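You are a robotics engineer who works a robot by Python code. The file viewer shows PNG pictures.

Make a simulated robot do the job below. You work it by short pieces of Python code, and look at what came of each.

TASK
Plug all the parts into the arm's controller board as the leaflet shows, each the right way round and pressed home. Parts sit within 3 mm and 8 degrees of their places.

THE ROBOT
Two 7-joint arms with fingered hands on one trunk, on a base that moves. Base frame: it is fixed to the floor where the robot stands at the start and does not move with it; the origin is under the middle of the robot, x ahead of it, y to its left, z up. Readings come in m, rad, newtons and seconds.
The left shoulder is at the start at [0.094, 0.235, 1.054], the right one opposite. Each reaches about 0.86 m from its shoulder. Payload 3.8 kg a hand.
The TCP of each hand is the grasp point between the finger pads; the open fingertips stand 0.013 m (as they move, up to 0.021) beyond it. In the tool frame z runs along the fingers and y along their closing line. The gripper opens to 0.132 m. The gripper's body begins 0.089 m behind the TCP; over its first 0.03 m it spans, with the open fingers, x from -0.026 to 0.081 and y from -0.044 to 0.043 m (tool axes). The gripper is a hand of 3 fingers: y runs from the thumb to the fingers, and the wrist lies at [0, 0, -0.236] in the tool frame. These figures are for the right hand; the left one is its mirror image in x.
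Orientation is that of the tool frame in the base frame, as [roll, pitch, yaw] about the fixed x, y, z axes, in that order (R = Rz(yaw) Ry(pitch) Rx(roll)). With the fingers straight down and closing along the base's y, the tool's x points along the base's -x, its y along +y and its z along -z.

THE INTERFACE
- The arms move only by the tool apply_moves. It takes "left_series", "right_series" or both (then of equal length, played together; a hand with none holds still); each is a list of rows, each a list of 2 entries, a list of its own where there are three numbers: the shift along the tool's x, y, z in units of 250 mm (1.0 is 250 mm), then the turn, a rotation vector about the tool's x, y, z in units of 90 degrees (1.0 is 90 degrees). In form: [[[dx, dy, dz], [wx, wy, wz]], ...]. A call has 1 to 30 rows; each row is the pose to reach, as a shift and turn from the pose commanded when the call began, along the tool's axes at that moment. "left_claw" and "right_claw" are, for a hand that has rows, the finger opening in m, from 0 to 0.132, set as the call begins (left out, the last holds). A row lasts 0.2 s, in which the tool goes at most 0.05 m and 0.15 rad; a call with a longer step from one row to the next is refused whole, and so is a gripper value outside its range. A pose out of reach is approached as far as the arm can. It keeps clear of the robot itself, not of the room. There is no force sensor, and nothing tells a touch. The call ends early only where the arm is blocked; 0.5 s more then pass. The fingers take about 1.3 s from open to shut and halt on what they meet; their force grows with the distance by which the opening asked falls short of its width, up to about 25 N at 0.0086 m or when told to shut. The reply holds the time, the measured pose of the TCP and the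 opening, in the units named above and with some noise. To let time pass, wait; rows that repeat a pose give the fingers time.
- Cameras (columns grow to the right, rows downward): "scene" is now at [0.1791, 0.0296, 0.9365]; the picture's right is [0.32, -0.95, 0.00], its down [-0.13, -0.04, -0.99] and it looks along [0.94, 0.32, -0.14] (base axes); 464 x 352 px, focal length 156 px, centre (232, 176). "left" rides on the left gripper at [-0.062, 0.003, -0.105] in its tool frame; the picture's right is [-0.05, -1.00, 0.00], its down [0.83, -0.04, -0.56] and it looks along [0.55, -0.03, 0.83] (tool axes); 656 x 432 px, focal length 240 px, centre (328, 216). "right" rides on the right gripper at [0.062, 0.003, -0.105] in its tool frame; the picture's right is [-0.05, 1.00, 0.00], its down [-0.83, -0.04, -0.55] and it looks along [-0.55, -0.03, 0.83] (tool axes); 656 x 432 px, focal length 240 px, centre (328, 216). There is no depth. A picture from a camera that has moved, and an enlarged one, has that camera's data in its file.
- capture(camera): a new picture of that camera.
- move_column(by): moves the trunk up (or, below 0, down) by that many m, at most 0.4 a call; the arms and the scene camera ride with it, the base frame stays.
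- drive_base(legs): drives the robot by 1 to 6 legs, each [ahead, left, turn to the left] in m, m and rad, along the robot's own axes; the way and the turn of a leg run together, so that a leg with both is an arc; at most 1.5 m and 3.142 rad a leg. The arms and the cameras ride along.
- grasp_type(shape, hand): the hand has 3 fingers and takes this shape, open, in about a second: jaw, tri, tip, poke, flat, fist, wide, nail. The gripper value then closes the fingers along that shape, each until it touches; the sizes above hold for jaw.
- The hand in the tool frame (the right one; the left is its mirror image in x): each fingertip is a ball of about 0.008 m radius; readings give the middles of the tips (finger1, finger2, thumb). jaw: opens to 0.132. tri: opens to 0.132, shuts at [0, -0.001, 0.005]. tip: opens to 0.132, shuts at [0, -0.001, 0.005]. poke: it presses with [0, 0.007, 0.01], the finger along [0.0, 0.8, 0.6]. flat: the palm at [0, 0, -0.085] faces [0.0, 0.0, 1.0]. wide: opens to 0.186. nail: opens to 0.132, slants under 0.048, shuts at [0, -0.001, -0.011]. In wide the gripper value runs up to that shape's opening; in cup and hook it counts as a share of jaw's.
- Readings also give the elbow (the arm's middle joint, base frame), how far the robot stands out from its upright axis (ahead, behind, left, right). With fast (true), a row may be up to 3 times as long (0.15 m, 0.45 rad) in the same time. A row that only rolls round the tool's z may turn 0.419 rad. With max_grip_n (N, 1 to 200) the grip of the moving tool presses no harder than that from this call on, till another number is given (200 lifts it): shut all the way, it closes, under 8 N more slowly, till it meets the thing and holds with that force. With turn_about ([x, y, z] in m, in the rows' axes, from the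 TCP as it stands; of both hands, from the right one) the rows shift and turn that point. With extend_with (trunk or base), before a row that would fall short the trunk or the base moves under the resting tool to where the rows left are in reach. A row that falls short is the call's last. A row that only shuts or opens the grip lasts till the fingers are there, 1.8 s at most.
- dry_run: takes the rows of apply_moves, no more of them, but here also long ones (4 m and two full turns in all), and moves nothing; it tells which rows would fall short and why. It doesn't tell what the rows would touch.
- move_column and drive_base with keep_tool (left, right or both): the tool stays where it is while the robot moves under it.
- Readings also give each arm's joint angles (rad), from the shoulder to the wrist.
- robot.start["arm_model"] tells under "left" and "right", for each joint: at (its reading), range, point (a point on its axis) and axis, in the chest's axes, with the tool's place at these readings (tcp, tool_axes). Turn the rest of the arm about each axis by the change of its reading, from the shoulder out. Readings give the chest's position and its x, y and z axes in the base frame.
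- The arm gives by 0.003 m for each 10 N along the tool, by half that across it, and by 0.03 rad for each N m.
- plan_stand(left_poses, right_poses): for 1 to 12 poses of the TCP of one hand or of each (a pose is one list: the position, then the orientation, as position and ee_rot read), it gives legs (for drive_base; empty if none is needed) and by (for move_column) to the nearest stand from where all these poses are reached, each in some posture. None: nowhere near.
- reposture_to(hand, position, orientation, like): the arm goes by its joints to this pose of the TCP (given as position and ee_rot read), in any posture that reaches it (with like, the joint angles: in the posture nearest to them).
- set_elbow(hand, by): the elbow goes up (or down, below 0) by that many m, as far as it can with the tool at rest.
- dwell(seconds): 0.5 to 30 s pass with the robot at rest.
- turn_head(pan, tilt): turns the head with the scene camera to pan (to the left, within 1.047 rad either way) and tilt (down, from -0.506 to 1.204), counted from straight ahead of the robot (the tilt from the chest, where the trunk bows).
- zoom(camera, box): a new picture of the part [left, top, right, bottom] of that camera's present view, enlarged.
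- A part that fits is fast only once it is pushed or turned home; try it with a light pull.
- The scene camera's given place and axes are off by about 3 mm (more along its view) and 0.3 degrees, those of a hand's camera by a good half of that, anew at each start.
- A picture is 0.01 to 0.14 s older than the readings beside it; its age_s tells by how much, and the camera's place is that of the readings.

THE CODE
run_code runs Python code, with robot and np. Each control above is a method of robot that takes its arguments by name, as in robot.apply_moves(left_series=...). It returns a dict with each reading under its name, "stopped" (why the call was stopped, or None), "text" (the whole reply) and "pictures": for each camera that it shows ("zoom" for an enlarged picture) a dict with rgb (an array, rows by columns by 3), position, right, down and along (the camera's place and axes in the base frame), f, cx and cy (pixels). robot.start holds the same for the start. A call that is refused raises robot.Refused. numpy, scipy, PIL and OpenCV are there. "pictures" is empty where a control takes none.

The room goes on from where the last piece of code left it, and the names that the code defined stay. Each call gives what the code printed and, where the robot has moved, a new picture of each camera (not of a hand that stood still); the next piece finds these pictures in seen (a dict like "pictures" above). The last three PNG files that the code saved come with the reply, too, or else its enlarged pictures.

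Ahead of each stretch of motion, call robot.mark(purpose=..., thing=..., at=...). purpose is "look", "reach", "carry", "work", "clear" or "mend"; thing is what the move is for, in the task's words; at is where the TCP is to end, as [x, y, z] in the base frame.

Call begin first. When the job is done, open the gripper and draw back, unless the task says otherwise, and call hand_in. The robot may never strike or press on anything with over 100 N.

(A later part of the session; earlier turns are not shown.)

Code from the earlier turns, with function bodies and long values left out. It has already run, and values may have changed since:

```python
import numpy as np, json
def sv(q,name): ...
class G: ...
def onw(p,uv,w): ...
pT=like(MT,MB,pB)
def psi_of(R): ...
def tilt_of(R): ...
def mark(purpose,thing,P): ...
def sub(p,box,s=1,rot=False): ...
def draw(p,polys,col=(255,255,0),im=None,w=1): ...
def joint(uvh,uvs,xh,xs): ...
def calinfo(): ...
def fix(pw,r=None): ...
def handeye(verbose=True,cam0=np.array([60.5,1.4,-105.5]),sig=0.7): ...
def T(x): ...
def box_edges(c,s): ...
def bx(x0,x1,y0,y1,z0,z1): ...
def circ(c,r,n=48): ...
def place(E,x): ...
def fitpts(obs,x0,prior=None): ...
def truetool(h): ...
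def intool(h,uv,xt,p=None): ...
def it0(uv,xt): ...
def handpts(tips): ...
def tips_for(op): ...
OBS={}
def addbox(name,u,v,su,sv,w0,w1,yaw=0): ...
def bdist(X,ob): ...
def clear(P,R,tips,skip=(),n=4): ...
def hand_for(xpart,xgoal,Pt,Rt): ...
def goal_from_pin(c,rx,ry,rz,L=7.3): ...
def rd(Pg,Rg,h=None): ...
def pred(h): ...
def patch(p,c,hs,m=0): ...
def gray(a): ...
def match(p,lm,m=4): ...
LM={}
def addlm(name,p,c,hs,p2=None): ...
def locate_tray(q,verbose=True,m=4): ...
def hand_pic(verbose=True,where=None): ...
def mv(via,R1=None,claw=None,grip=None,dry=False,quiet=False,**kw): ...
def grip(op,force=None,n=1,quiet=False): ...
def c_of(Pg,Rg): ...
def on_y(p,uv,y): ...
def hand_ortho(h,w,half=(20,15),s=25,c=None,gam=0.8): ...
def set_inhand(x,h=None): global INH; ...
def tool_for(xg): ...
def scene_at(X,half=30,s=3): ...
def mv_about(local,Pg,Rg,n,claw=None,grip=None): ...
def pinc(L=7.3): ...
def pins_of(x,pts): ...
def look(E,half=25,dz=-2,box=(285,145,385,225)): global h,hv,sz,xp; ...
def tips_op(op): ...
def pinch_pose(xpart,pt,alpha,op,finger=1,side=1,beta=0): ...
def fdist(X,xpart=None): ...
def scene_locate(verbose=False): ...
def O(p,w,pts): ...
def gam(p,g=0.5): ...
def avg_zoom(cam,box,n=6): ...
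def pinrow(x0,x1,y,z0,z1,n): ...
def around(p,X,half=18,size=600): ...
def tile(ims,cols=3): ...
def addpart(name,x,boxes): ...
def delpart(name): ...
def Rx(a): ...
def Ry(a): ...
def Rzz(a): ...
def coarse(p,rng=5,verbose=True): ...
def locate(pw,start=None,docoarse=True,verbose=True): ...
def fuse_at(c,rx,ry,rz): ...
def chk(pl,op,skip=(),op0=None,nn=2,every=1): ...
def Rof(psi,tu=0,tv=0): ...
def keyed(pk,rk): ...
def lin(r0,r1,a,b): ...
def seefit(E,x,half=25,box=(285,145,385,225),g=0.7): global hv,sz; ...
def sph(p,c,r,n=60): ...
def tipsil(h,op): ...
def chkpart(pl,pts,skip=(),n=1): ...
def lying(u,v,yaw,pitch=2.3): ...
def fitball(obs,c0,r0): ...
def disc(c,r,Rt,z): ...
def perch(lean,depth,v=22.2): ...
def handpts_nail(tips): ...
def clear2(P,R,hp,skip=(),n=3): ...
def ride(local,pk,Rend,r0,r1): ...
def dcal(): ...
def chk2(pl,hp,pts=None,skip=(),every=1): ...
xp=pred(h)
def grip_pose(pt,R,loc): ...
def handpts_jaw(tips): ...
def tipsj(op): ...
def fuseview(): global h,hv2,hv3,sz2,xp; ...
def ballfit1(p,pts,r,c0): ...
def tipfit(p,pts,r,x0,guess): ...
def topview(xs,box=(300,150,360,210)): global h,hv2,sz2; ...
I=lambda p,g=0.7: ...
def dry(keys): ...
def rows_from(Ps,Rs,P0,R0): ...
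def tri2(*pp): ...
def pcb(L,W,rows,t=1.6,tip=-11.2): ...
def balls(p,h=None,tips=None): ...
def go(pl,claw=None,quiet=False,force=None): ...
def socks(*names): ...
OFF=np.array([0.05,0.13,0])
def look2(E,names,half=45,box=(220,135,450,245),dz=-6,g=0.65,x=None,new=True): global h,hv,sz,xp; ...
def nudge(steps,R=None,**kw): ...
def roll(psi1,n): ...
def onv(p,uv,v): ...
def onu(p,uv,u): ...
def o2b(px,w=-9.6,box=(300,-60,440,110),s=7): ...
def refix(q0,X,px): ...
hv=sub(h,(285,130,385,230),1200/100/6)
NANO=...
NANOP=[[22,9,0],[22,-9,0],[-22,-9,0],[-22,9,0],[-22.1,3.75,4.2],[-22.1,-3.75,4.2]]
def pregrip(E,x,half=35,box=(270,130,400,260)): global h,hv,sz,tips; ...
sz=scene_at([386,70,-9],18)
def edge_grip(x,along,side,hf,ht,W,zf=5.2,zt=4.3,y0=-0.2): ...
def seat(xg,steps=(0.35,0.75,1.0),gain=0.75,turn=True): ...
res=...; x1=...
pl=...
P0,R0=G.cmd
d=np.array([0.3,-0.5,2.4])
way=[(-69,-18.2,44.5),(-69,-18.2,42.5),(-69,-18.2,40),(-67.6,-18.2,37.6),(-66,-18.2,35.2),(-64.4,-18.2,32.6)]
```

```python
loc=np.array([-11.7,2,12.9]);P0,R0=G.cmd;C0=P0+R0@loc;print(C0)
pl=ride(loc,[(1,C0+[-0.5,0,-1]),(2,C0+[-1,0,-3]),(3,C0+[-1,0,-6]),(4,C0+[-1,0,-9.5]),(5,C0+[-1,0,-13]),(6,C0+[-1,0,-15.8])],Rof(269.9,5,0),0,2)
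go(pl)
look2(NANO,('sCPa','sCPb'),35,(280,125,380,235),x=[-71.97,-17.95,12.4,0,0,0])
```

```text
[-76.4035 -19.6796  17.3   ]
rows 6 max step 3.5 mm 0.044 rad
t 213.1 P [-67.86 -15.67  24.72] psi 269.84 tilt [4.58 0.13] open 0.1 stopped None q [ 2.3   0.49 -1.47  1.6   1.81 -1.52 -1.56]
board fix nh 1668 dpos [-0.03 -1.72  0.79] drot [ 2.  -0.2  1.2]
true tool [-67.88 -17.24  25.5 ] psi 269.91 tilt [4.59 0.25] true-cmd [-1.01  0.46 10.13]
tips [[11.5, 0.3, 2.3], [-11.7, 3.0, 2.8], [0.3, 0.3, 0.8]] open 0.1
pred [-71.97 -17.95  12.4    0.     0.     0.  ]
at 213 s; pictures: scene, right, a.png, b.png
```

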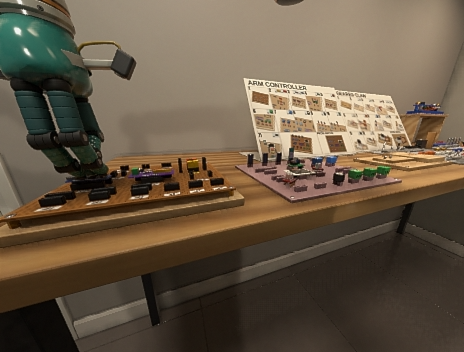

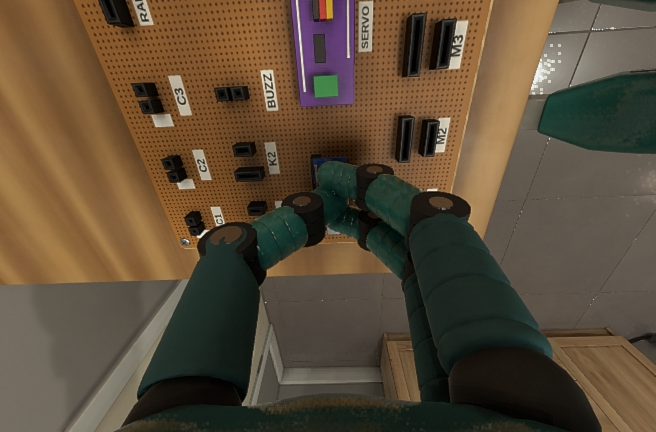

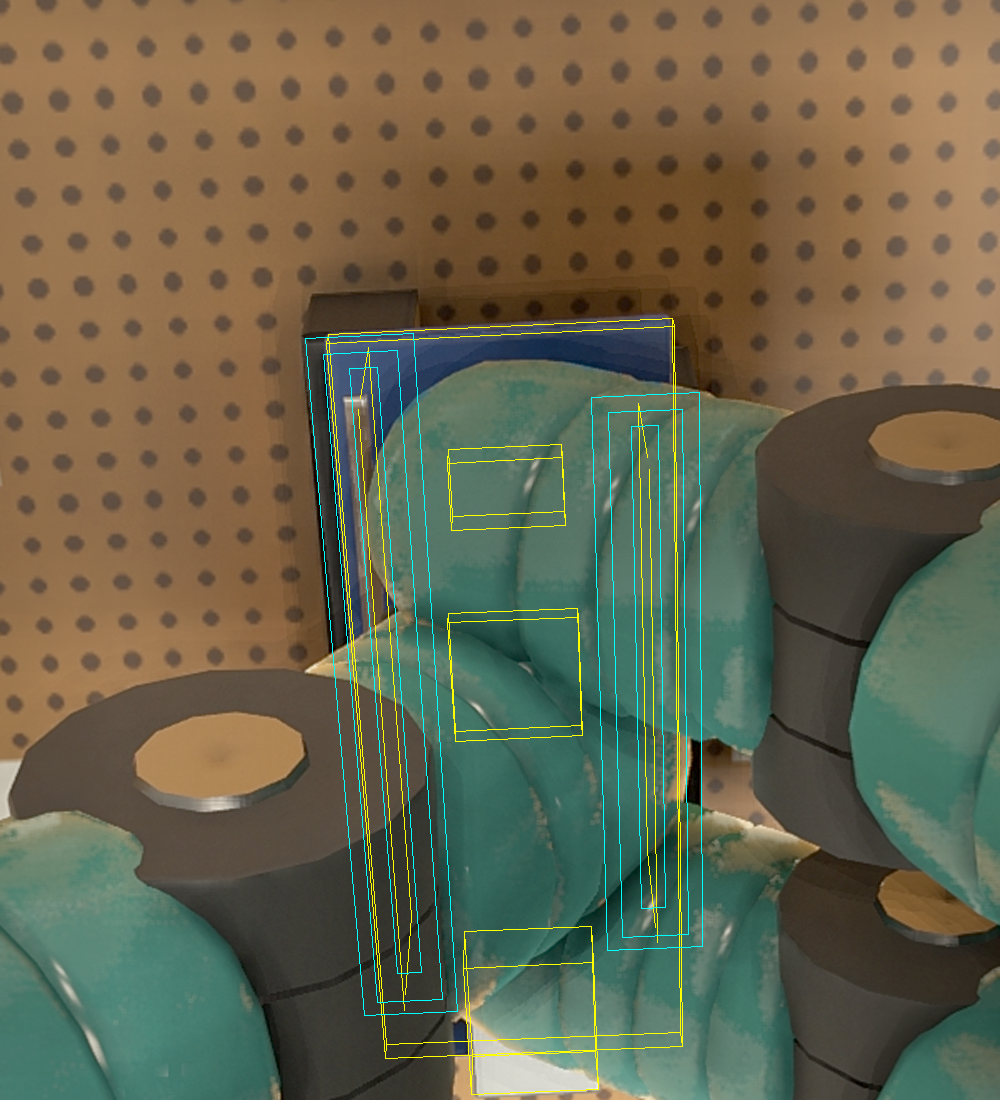

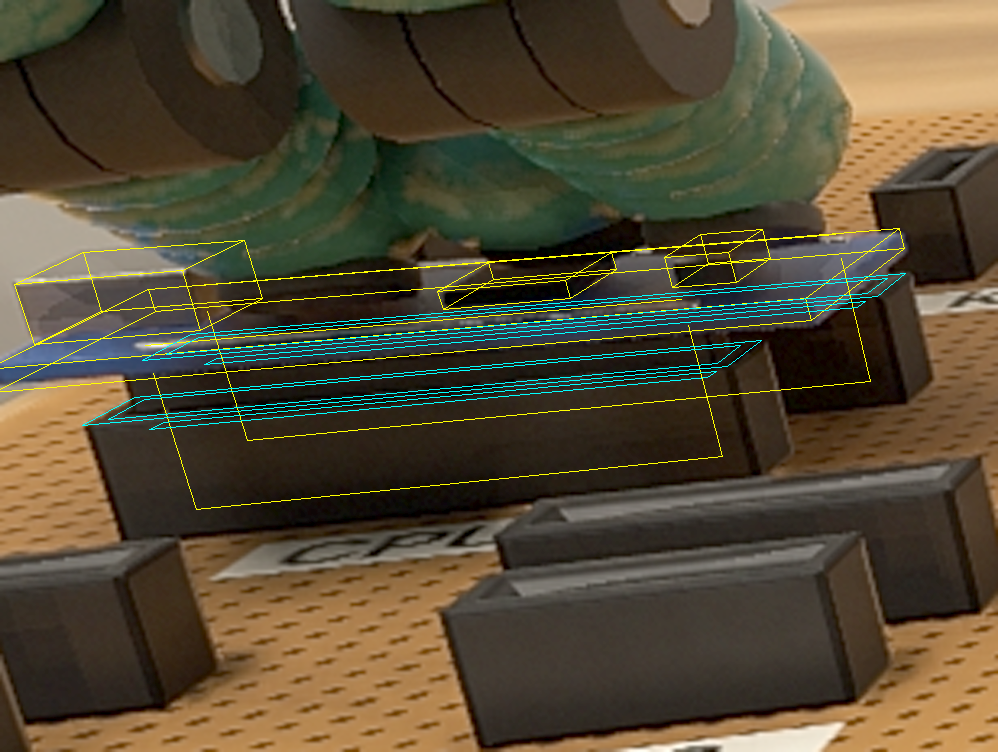

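```python
addpart('nanoH',[-71.97,-17.95,12.4,0,0,0],[(-22,22,-9,9,-4,0),(-22,-13.4,-3.75,3.75,0,4.2),(12.3,16,-3,3,0,2.2)])
print({k:(OBS[k][0].round(1).tolist(),(2*OBS[k][1]).round(1).tolist()) for k in ('buck','buck.1','buck.2','disp')})
Rg=Rof(270,0,0);Pg=np.array([305,17,-5.6+4.5]);print(clear2(Pg,Rg,handpts_jaw(tipsj(29)),('buck','buck.1','buck.2'),5))
P0,R0=G.cmd
nudge([(0,0,-1.4),(0.5,0,7),(1.5,0,19),(3,0,31)],quiet=True)
P0,R0=G.cmd
pl=keyed([(1,P0+[12,0,10]),(3,[15,-14,62]),(8,[240,8,58]),(10,[298,17,42]),(12,[305,17.5,21])],lin(0,6,[psi_of(R0),*tilt_of(R0)],[270,0,0]))
r=robot.dry_run(right_series=rows_from(*pl));print(r['text']);assert 'every row' in r['text']
mark('reach','green 5 V converter',Pg);go(pl,claw=29)
h=hand_pic();hK=h;tips=np.array(G.r['right_fingertips'])*1000;print(tips.round(1).tolist())
hv=sub(h,(285,125,375,215),1200/90/6);sv(gam(hv,0.7),'a.png')
scene_locate();sz=scene_at([305,17,-5],35);sv(gam(sz,0.7),'b.png')
s2=scene_at([-72,-18,10],32);draw(gam(s2,0.55),place(NANO,[-71.97,-17.95,12.4,0,0,0])).save('c.png')
```

```text
{'buck': ([305.0, 17.3, -11.9], [38.0, 21.0, 12.5]), 'buck.1': ([299.0, 18.0, -9.0], [13.0, 12.0, 18.1]), 'buck.2': ([313.0, 21.0, -7.0], [10.0, 5.0, 22.1]), 'disp': ([271.0, -31.7, -11.6], [52.0, 34.0, 13.1])}
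[(-1.6, 'disp', 'f2d'), (1.1, 'drv1.0', 'f1d'), (2.4, 'tray', 'f1n'), (2.8, 'drv1.1', 'f1d'), (6.5, 'cap2', 'thm')]
rows 12 max step 49.6 mm 0.017 rad
every row is in reach
right fingertips at the last pose, as now bent (base frame): [[0.635, 0.11, 0.862], [0.639, 0.133, 0.863], [0.639, 0.121, 0.865]]
t 217.2 P [305.8   17.36  20.22] psi 270.00 tilt [-0.17 -0.49] open 28.4 stopped None q [ 2.03  1.59 -1.44  2.02  1.78 -1.46 -2.26]
tray fix 12 adj [-0.53 -1.67  0.73  4.58  0.17  0.04] res {} rms 0.07
true tool [305.25  16.17  20.97] psi 270.01 tilt [-0.18 -0.23] true-cmd [ 0.25 -1.33 -0.03]
[[11.5, 21.7, 5.1], [-12.0, 22.0, 5.0], [0.5, -24.3, 4.3]]
at 217 s; pictures: scene, right, a.png, b.png, c.png
```

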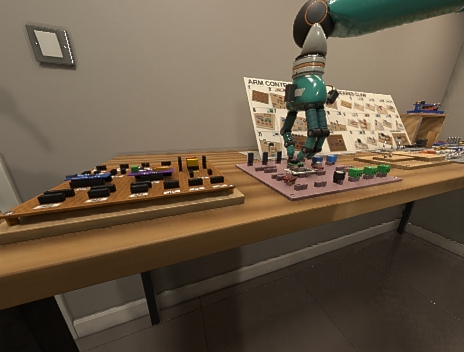

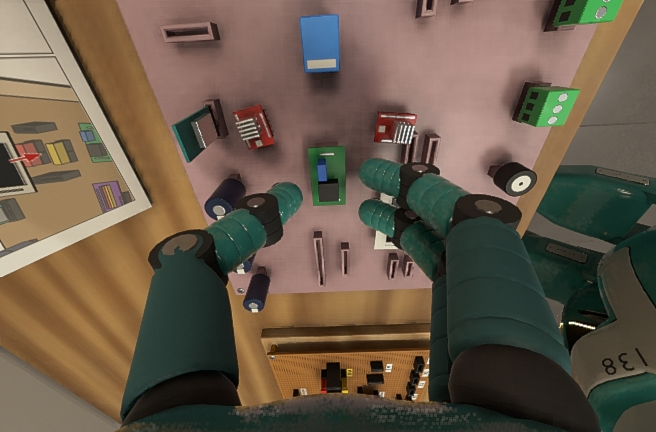

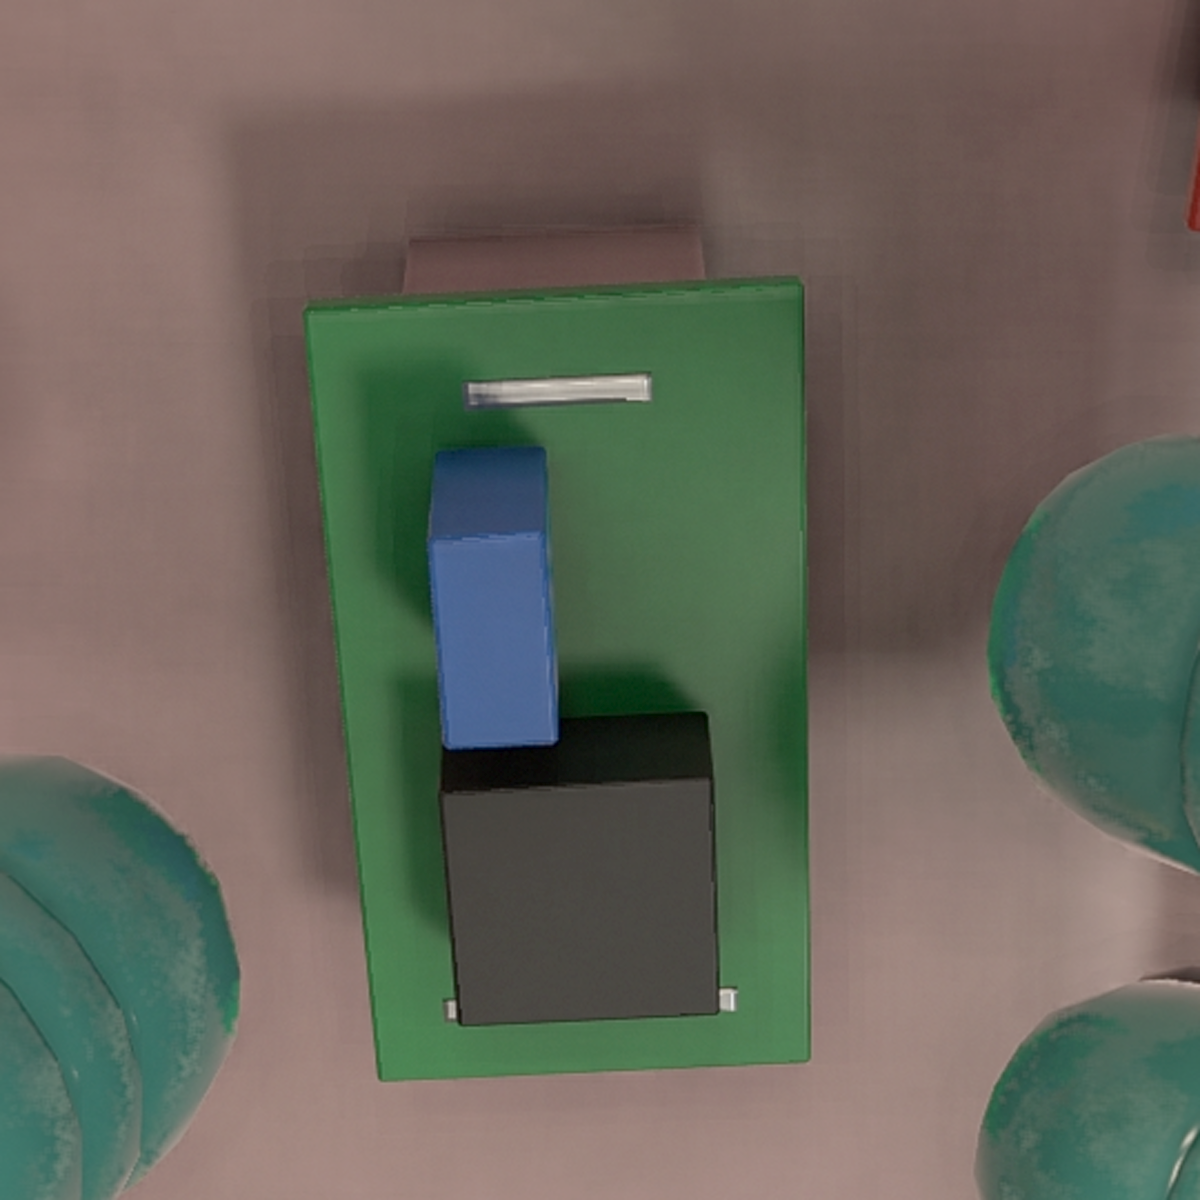

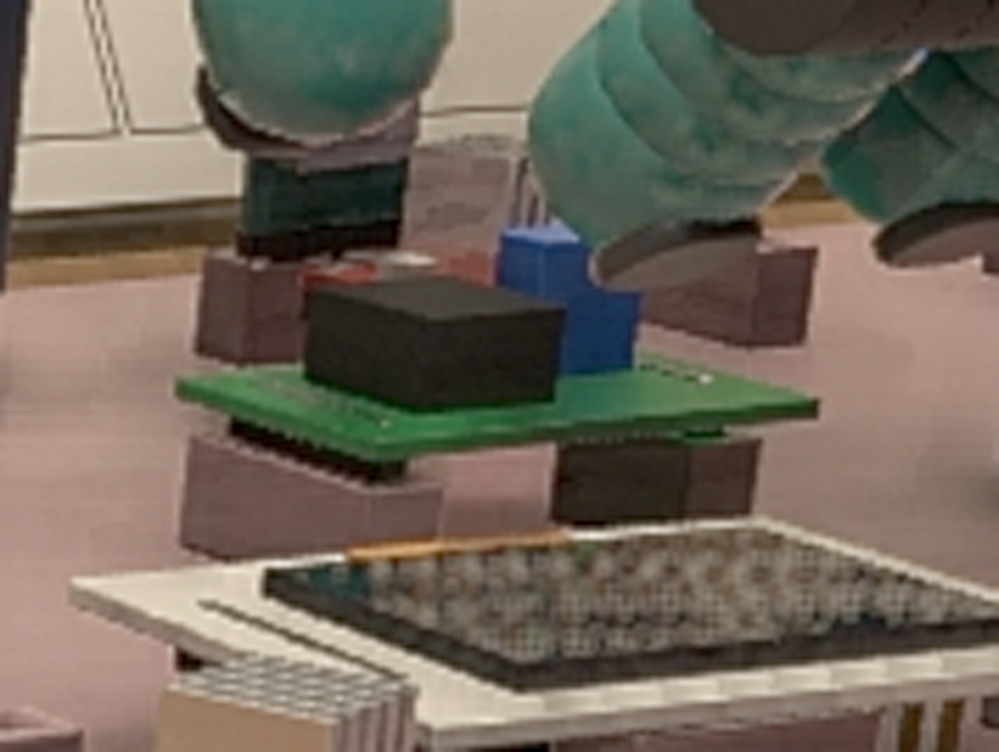

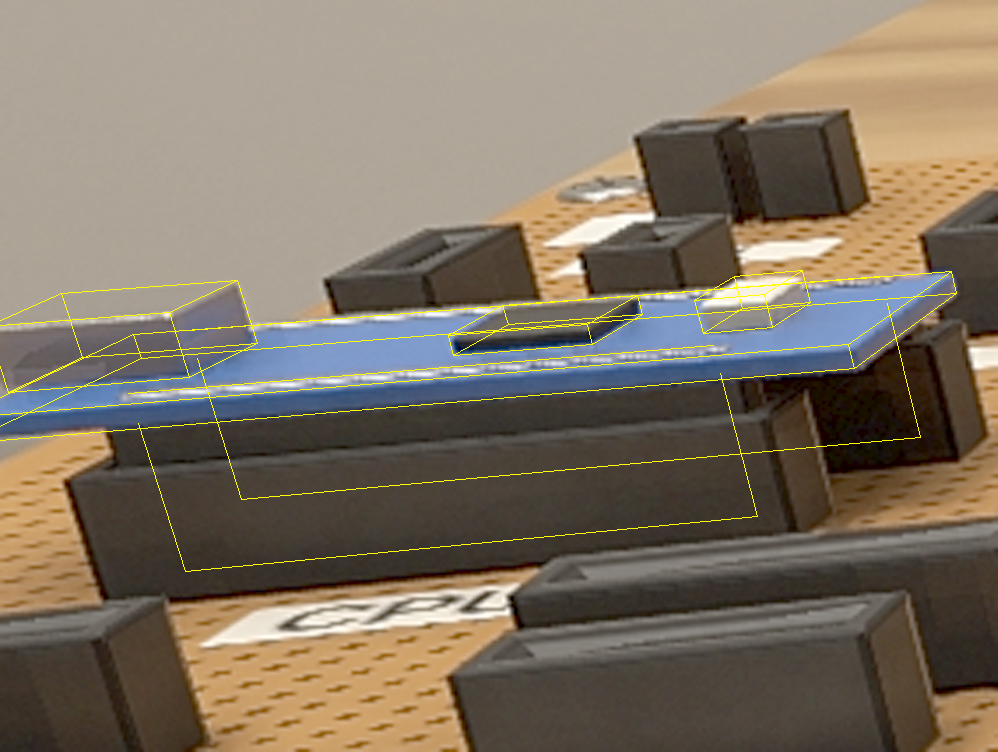

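```python
ptb=around(pT,[305,17,-5],30,900)
for nm,a,b in [('bl',(380,1081),(177,381)),('fl',(811,1061),(386,446)),('fr',(804,285),(818,401)),('ind fl',(720,1014),(425,318)),('ind fr',(711,779),(565,309)),('ind bl',(458,1026),(312,287)),('pot bl',(444,750),(500,234))]: print(nm,tri2((hv,a),(sz,b)))
for nm,a,w in [('br',(302,311),-5.6),('fr',(804,285),-5.6),('fl',(811,1061),-5.6),('bl',(380,1081),-5.6),('s1',(464,396),-5.3),('s2',(652,387),-5.3),('l1',(444,1009),-5.3),('l2',(738,999),-5.3),('indb',(707,713),-5.6),('potb1',(435,452),-5.6),('potb2',(546,447),-5.6),('pot1',(428,541),3.5),('pot2',(559,745),3.5)]: print(nm,onw(hv,a,w).round(2))
OBS.pop('disp',None);addpart('disp',[271,-31.7,-6.9,0,0,-2.2],[(-26,26,-17,17,-11,0),(-19,19,-13,11,0,2),(-8,8,12,15,0,0.6)])
for u in (305,306,307):
  for op in (29,27,18):
    Pg,Rg=edge_grip([u,17.1,-5.6,0,0,0],0,-1,-0.5,-0.5,21);print(u,op,clear2(Pg,Rg,handpts_jaw(tipsj(op)),('buck','buck.1','buck.2'),4))
sv(gam(ptb,0.7),'a.png')
```

```text
bl ([286.12, 27.48, -6.11], [0.03, 0.03])
fl ([286.33, 6.5, -6.15], [0.25, 0.25])
fr ([323.8, 6.77, -6.11], [0.16, 0.16])
ind fl ([293.05, 11.28, 1.01], [0.14, 0.14])
ind fr ([304.8, 11.32, 0.86], [0.04, 0.04])
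ind bl ([293.16, 23.04, 0.99], [0.02, 0.02])
pot bl ([308.35, 22.44, 3.91], [0.11, 0.11])
br [[324.05  27.59  -5.6 ]]
fr [[324.08   6.69  -5.6 ]]
fl [[286.45   6.7   -5.6 ]]
bl [[286.4   27.46  -5.6 ]]
s1 [[320.18  21.08  -5.3 ]]
s2 [[320.16  13.14  -5.3 ]]
l1 [[290.41  24.07  -5.3 ]]
l2 [[290.24  10.14  -5.3 ]]
indb [[304.93  11.21  -5.6 ]]
potb1 [[317.68  22.5   -5.6 ]]
potb2 [[317.66  17.75  -5.6 ]]
pot1 [[317.35  22.52   3.5 ]]
pot2 [[308.04  17.7    3.5 ]]
305 29 [(0.1, 'disp.0', 'f2d'), (1.2, 'drv1.0', 'f1d'), (1.8, 'tray', 'thn'), (2.9, 'drv1.1', 'f1d')]
305 27 [(0.8, 'disp.0', 'f2d'), (1.5, 'drv1.0', 'f1d'), (1.8, 'tray', 'thn'), (2.9, 'drv1.1', 'f1d')]
305 18 [(1.7, 'tray', 'thn'), (2.8, 'disp.0', 'f2d'), (2.9, 'drv1.0', 'f1d'), (3.1, 'drv1.1', 'f1d')]
306 29 [(0.2, 'disp.0', 'f2d'), (0.4, 'drv1.0', 'f1d'), (1.8, 'tray', 'thn'), (1.9, 'drv1.1', 'f1d')]
306 27 [(0.6, 'drv1.0', 'f1d'), (0.8, 'disp.0', 'f2d'), (1.8, 'tray', 'thn'), (1.9, 'drv1.1', 'f1d')]
306 18 [(1.7, 'tray', 'thn'), (2.2, 'drv1.0', 'f1d'), (2.2, 'drv1.1', 'f1d'), (2.8, 'disp.0', 'f2d')]
307 29 [(-0.5, 'drv1.0', 'f1d'), (0.2, 'disp.0', 'f2d'), (0.9, 'drv1.1', 'f1d'), (1.8, 'tray', 'thn')]
307 27 [(-0.2, 'drv1.0', 'f1d'), (0.8, 'disp.0', 'f2d'), (1.0, 'drv1.1', 'f1d'), (1.8, 'tray', 'thn')]
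307 18 [(1.3, 'drv1.1', 'f1d'), (1.5, 'drv1.0', 'f1d'), (1.7, 'tray', 'thn'), (2.8, 'disp.0', 'f2d')]
at 217 s; pictures: a.png
```

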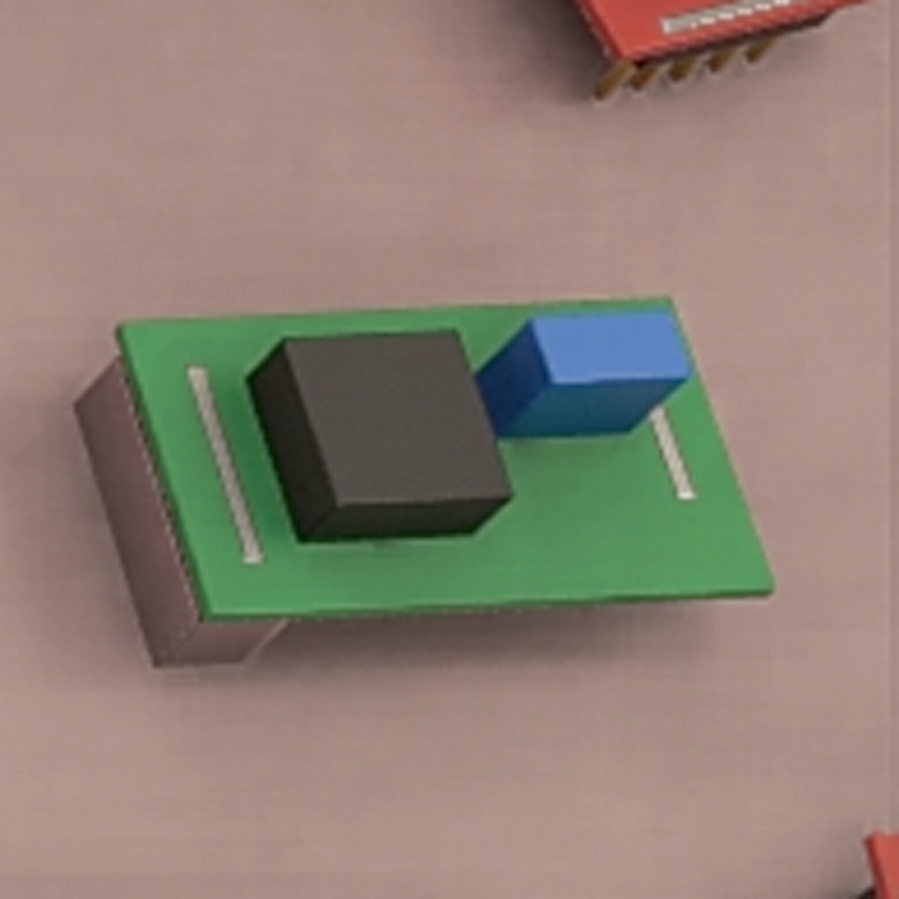

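```python
BUCK=pcb(38,21,[(-15,-6.5,-15,6.5),(15,-3.5,15,3.5)])+bx(-12,0,-6,6,0,7)+bx(3,12.5,0.6,5.4,0,10)
BUCKP=[[19,10.5,0],[19,-10.5,0],[-19,-10.5,0],[-19,10.5,0],[-12,6,7],[-12,-6,7],[0,-6,7],[0,6,7]]
xb,res=fitpts([(hv,BUCKP,[(301,311),(805,285),(812,1062),(379,1082),(458,1026),(720,1014),(711,779),(442,794)])],[305,17.1,-6.1,0,0,0],prior=[5,5,0.4,0.5,0.5,5]);print(xb.round(2),res.round(2))
for k in ('buckL','buckR'): LM.pop(k,None)
Pg,Rg=edge_grip(xb,0,-1,-0.3,-0.5,21,zf=5.1,zt=4.3);Pg=Pg+[0,1.0,0];print(Pg,tilt_of(Rg),clear2(Pg,Rg,handpts_jaw(tips),('buck','buck.1','buck.2'),4))
Pc,Rc=c_of(Pg,Rg);Pc+=[0,-0.4,-0.9]
pl=keyed([(1,Pc+[0,0,18]),(2,Pc+[0,0,9]),(3,Pc+[0,0,2.5]),(4,Pc)],[(2,psi_of(Rc),*tilt_of(Rc))])
mark('reach','green 5 V converter',Pg);go(pl)
pregrip(BUCK,xb)
```

```text
[304.86  17.13  -6.3    0.01  -0.34   0.08] [ 0.03  0.01 -0.05  0.01  0.    0.02 -0.01  0.01 -0.02  0.1   0.07  0.09  0.16 -0.07 -0.18 -0.15 -0.    0.   -0.08  0.   -0.1   0.  ]
[304.8368  18.0627  -1.9982] [ 0.3404 -1.6515] [(0.6, 'disp.0', 'f2d'), (0.8, 'tray', 'thn'), (1.8, 'drv1.0', 'f1d'), (3.3, 'disp.1', 'f2d')]
rows 4 max step 9.0 mm 0.013 rad
t 218.3 P [304.79  18.5   -2.98] psi 269.88 tilt [ 0.28 -1.41] open 28.4 stopped None q [ 1.99  1.56 -1.46  2.01  1.75 -1.44 -2.26]
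tray fix 11 adj [ 0.42 -1.08  0.52  1.73  0.03  1.85] res {'h4': 0.28} rms 0.09
true tool [305.21  17.49  -2.47] psi 269.99 tilt [ 0.28 -1.31] true-cmd [ 0.62 -1.5   0.4 ]
open 28.4 [[11.5, 21.7, 5.1], [-12.0, 22.0, 5.0], [0.5, -24.3, 4.3]] 
tips in part frame [[11.83, -21.46, -0.77], [-11.67, -21.72, -0.65], [0.9, 24.56, -1.03]]
at 218 s; pictures: scene, right, a.png, b.png
```

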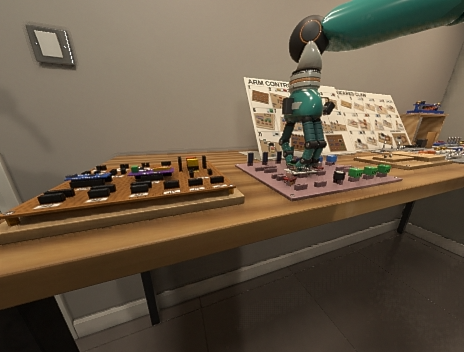

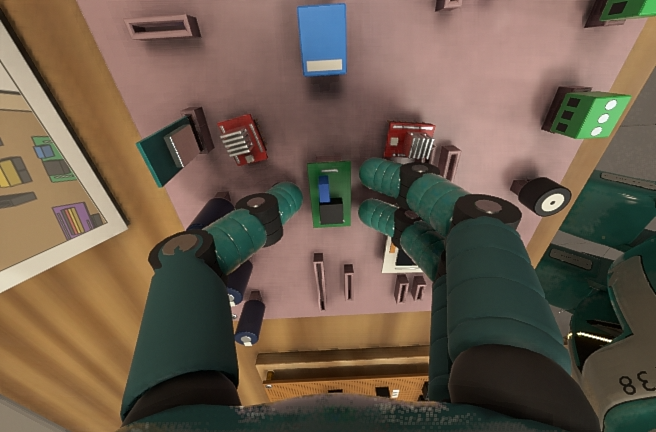

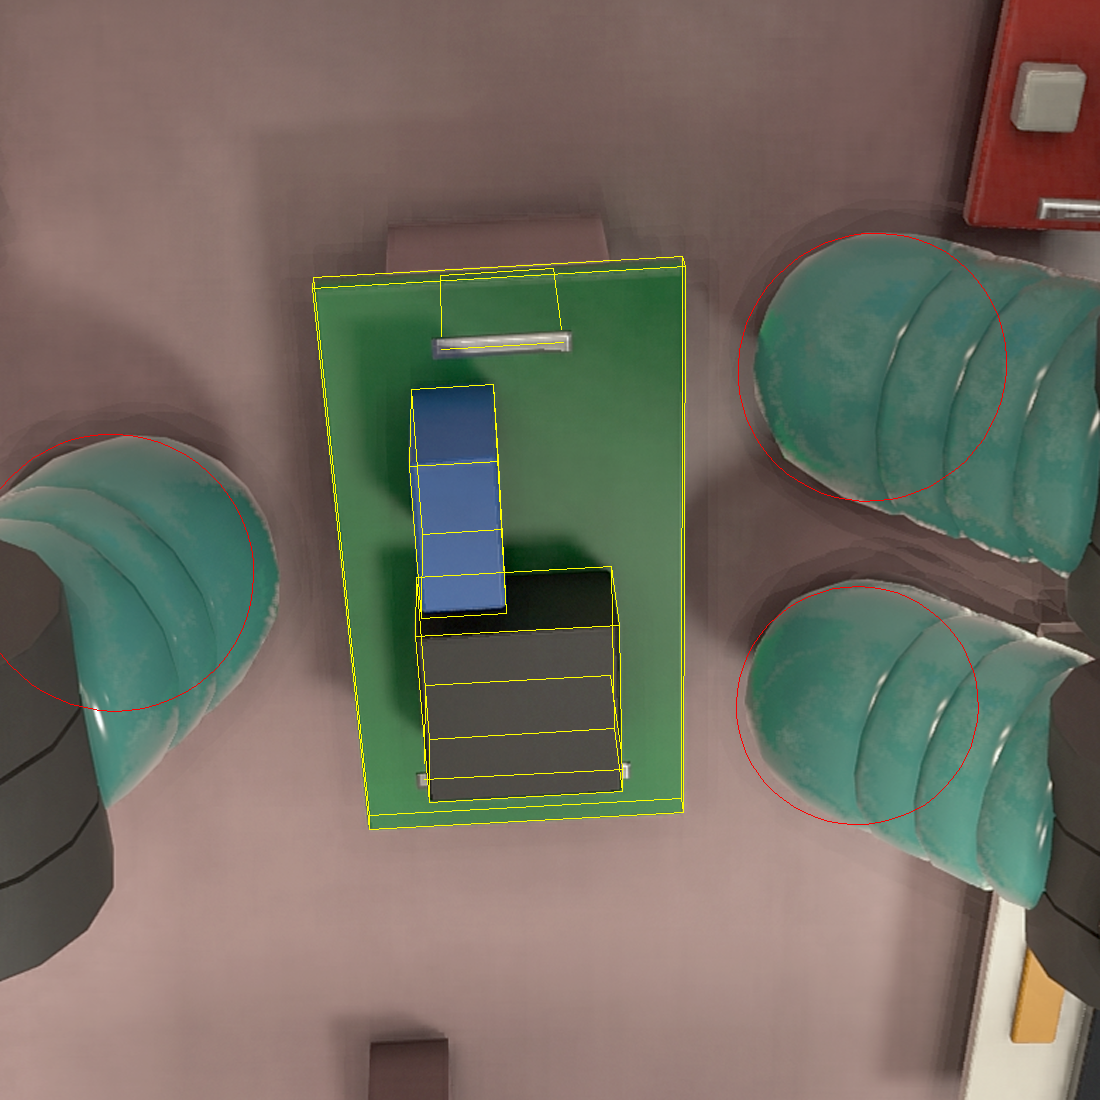

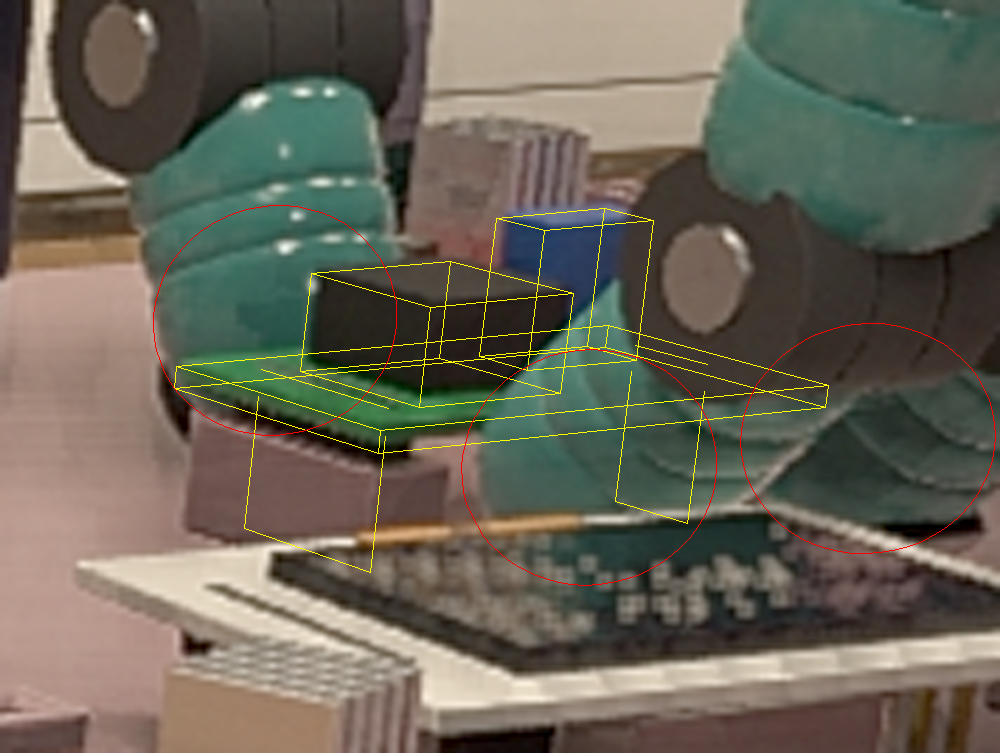

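```python
nudge([(0,0,0.2)]*3+[(0,0,0)],claw=9,force=6.5,quiet=True)
h=hand_pic();hv=sub(h,(270,130,400,260),1100/130/6);sv(gam(hv,0.7),'c.png');set_inhand(xb)
print((np.array(G.r['right_fingertips'])*1000).round(1).tolist(),G.r['right_opening'])
mark('carry','green 5 V converter',[76,-24,27])
nudge([(0,0,1.5),(0,0,4),(0,0,8),(0,0,14)])
look2(BUCK,(),35,(270,130,400,260))
```

```text
tray fix 10 adj [ 0.08  0.26 -0.94  1.7   2.05  1.9 ] res {'h4': 0.25, 'rel0': 0.26} rms 0.10
true tool [305.54  18.37  -2.5 ] psi 269.99 tilt [ 0.28 -1.31] true-cmd [ 0.96 -0.62  0.36]
in hand [-0.7   1.16  3.82]
[[12.3, 16.6, 3.9], [-11.8, 17.0, 5.3], [0.5, -17.1, 4.3]] 0.0182
t 221.1 P [304.66  18.68  11.62] psi 269.88 tilt [ 0.28 -1.41] open 18.2 stopped None q [ 2.01  1.56 -1.44  2.    1.78 -1.47 -2.26]
tray fix 10 adj [-0.09 -0.55  0.87  1.86  0.69  1.95] res {'h4': 0.26} rms 0.09
true tool [304.5   18.21  12.52] psi 269.99 tilt [ 0.25 -1.3 ] true-cmd [-0.09 -0.79  1.39]
tips [[12.3, 16.6, 3.9], [-11.8, 17.0, 5.3], [0.5, -17.1, 4.3]] open 18.2
pred [303.81  16.97   8.73   0.02  -0.3    0.09]
at 221 s; pictures: scene, right, c.png, a.png, b.png
```

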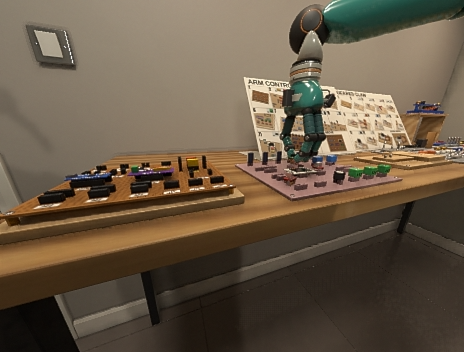

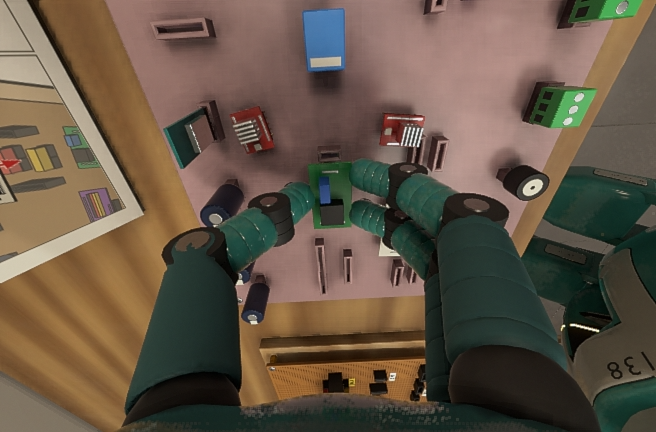

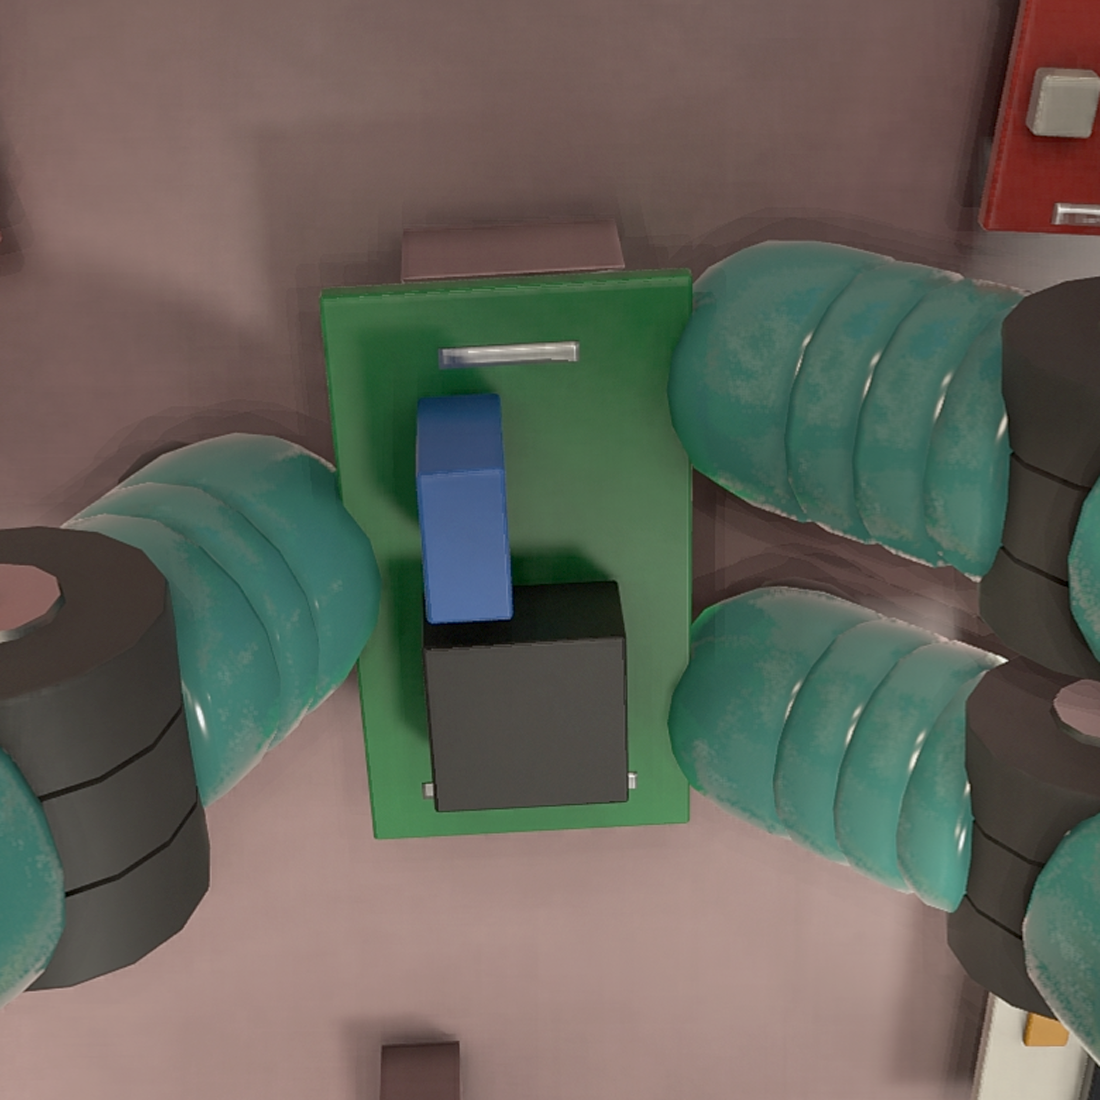

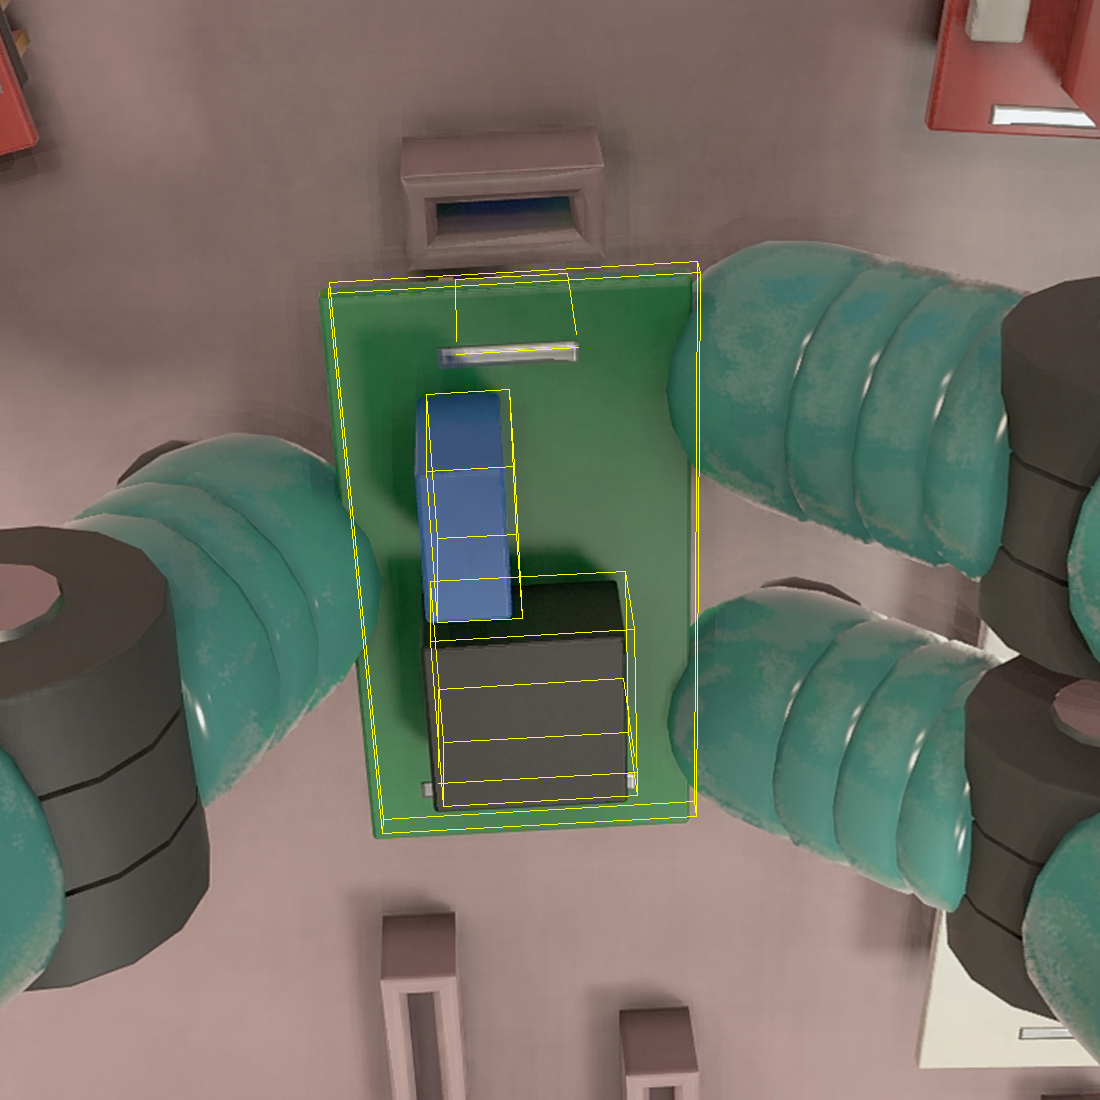

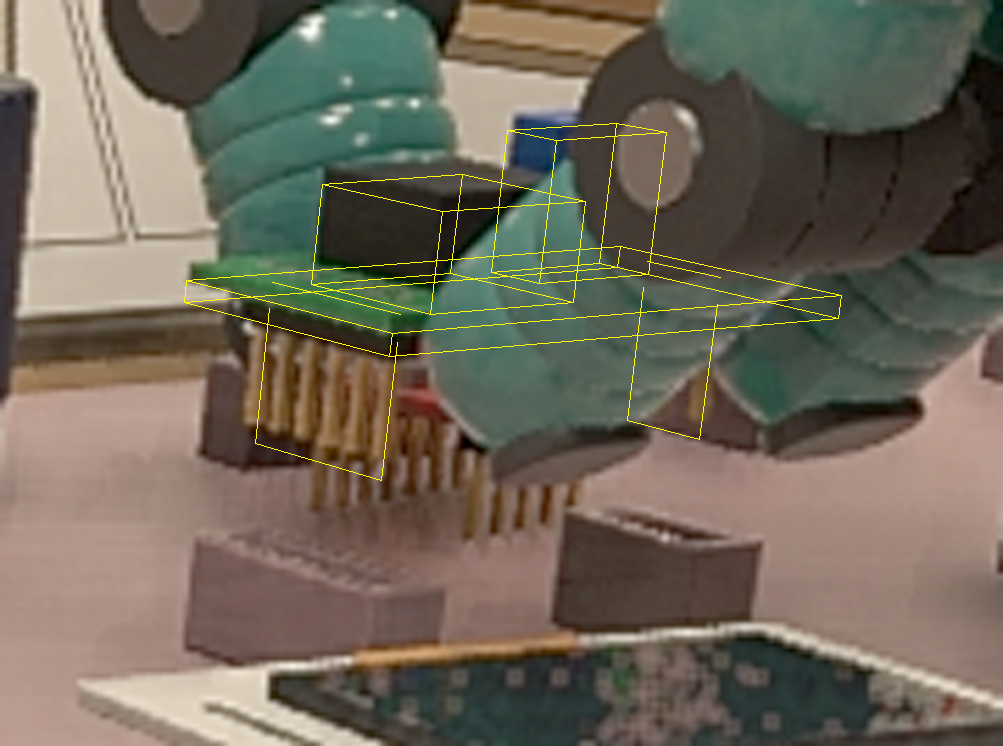

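```python
x1,res=fitpts([(hv,BUCKP,[(319,298),(692,278),(689,823),(373,839),(436,811),(627,801),(624,637),(423,649)])],xp,prior=[2,2,0.4,0.7,0.7,5]);print(x1.round(2),res.round(2));set_inhand(x1)
for k in ('buck','buck.1','buck.2'): OBS.pop(k)
addbox('hBa',290,17.2,6,18.5,-18.1,-9.6);addbox('hBb',320,17.2,6,12.5,-18.1,-9.6)
tips=np.array(G.r['right_fingertips'])*1000
xg=np.r_[np.array([76,-24,23.0])+OFF,0,0,0];Pg,Rg=tool_for(xg);print(Pg,psi_of(Rg),tilt_of(Rg))
Pc=Pg-[-0.3,-0.6,2.1];P0=G.cmd[0]
pl=keyed([(1,P0+[0,0,8]),(2,P0+[-5,-1,22]),(4,[255,5,46]),(8,[115,-25,48]),(10,Pc+[5,-2,15]),(12,Pc)],[(6,psi_of(Rg)%360,*tilt_of(Rg))])
r=robot.dry_run(right_series=rows_from(*pl));print(r['text'])
BPA=[(19,10.5,-1.6),(19,-10.5,-1.6),(-19,10.5,-1.6),(-19,-10.5,-1.6),(-15,7,-11.2),(-15,-7,-11.2),(15,4,-11.2),(15,-4,-11.2)]
chk2(pl,handpts_jaw(tips),BPA,every=2)
assert 'every row' in r['text']
go(pl)
look2(BUCK,('s5Va','s5Vb'),30,(280,130,380,235))
```

```text
[303.54  17.56   8.87   0.02  -0.2   -0.04] [ 0.04  0.07 -0.02  0.05 -0.05 -0.06  0.06 -0.01 -0.09  0.07  0.06  0.05  0.09 -0.06 -0.09 -0.13 -0.02  0.04  0.05 -0.    0.02 -0.  ]
in hand [-0.97  0.57  3.66]
[ 77.0156 -23.2129  26.6496] 270.0354424607081 [ 0.0508 -1.3193]
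rows 12 max step 41.0 mm 0.002 rad
every row is in reach
right fingertips at the last pose, as now bent (base frame): [[0.62, 0.343, 0.866], [0.624, 0.367, 0.866], [0.656, 0.349, 0.866]]
0 [304.5  18.2  20.5] [(15.6, 'drv1.1', 'f1n'), (17.3, 'hBa', 'f2n')] (15.1, 'hBa')
2 [281.9  12.   43. ] [(36.2, 'disp.0', 'f2n'), (36.2, 'disp.1', 'f2n')] (37.9, 'hBa')
4 [222.1  -4.4  48.3] [(42.9, 'h2', 'thn'), (43.1, 'disp.1', 'f1n')] (41.7, 'disp.0')
6 [143.9 -22.4  49.3] [(39.0, 'board', 'f2n'), (43.3, 'sX2', 'f2n')] (37.9, 'board')
8 [ 94.3 -25.7  46.5] [(19.8, 'sdispR', 'thn'), (21.2, 'yellow', 'thn')] (25.1, 's5Vb')
10 [ 78.6 -24.3  32.1] [(6.8, 'yellow', 'thn'), (12.8, 'sdispR', 'thd')] (8.7, 's5Va')
11 [ 77.2 -23.4  25.9] [(3.5, 'yellow', 'thd'), (6.9, 's5Va', 'f2')] (2.6, 's5Va')
t 223.8 P [ 75.86 -23.25  26.12] psi 269.95 tilt [-0.35 -1.64] open 18.1 stopped None q [ 2.2   0.99 -1.44  2.02  1.81 -1.46 -1.64]
board fix nh 2558 dpos [ 0.08 -0.59  0.21] drot [ 1.5 -1.4  1.6]
true tool [ 76.09 -23.78  26.23] psi 270.04 tilt [-0.26 -1.55] true-cmd [-1.22 -1.17  1.69]
tips [[12.3, 16.6, 3.9], [-11.8, 17.0, 5.3], [0.5, -17.1, 4.3]] open 18.1
pred [ 75.11 -24.45  22.59  -0.23   0.31  -0.  ]
at 224 s; pictures: scene, right, a.png, b.png
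```

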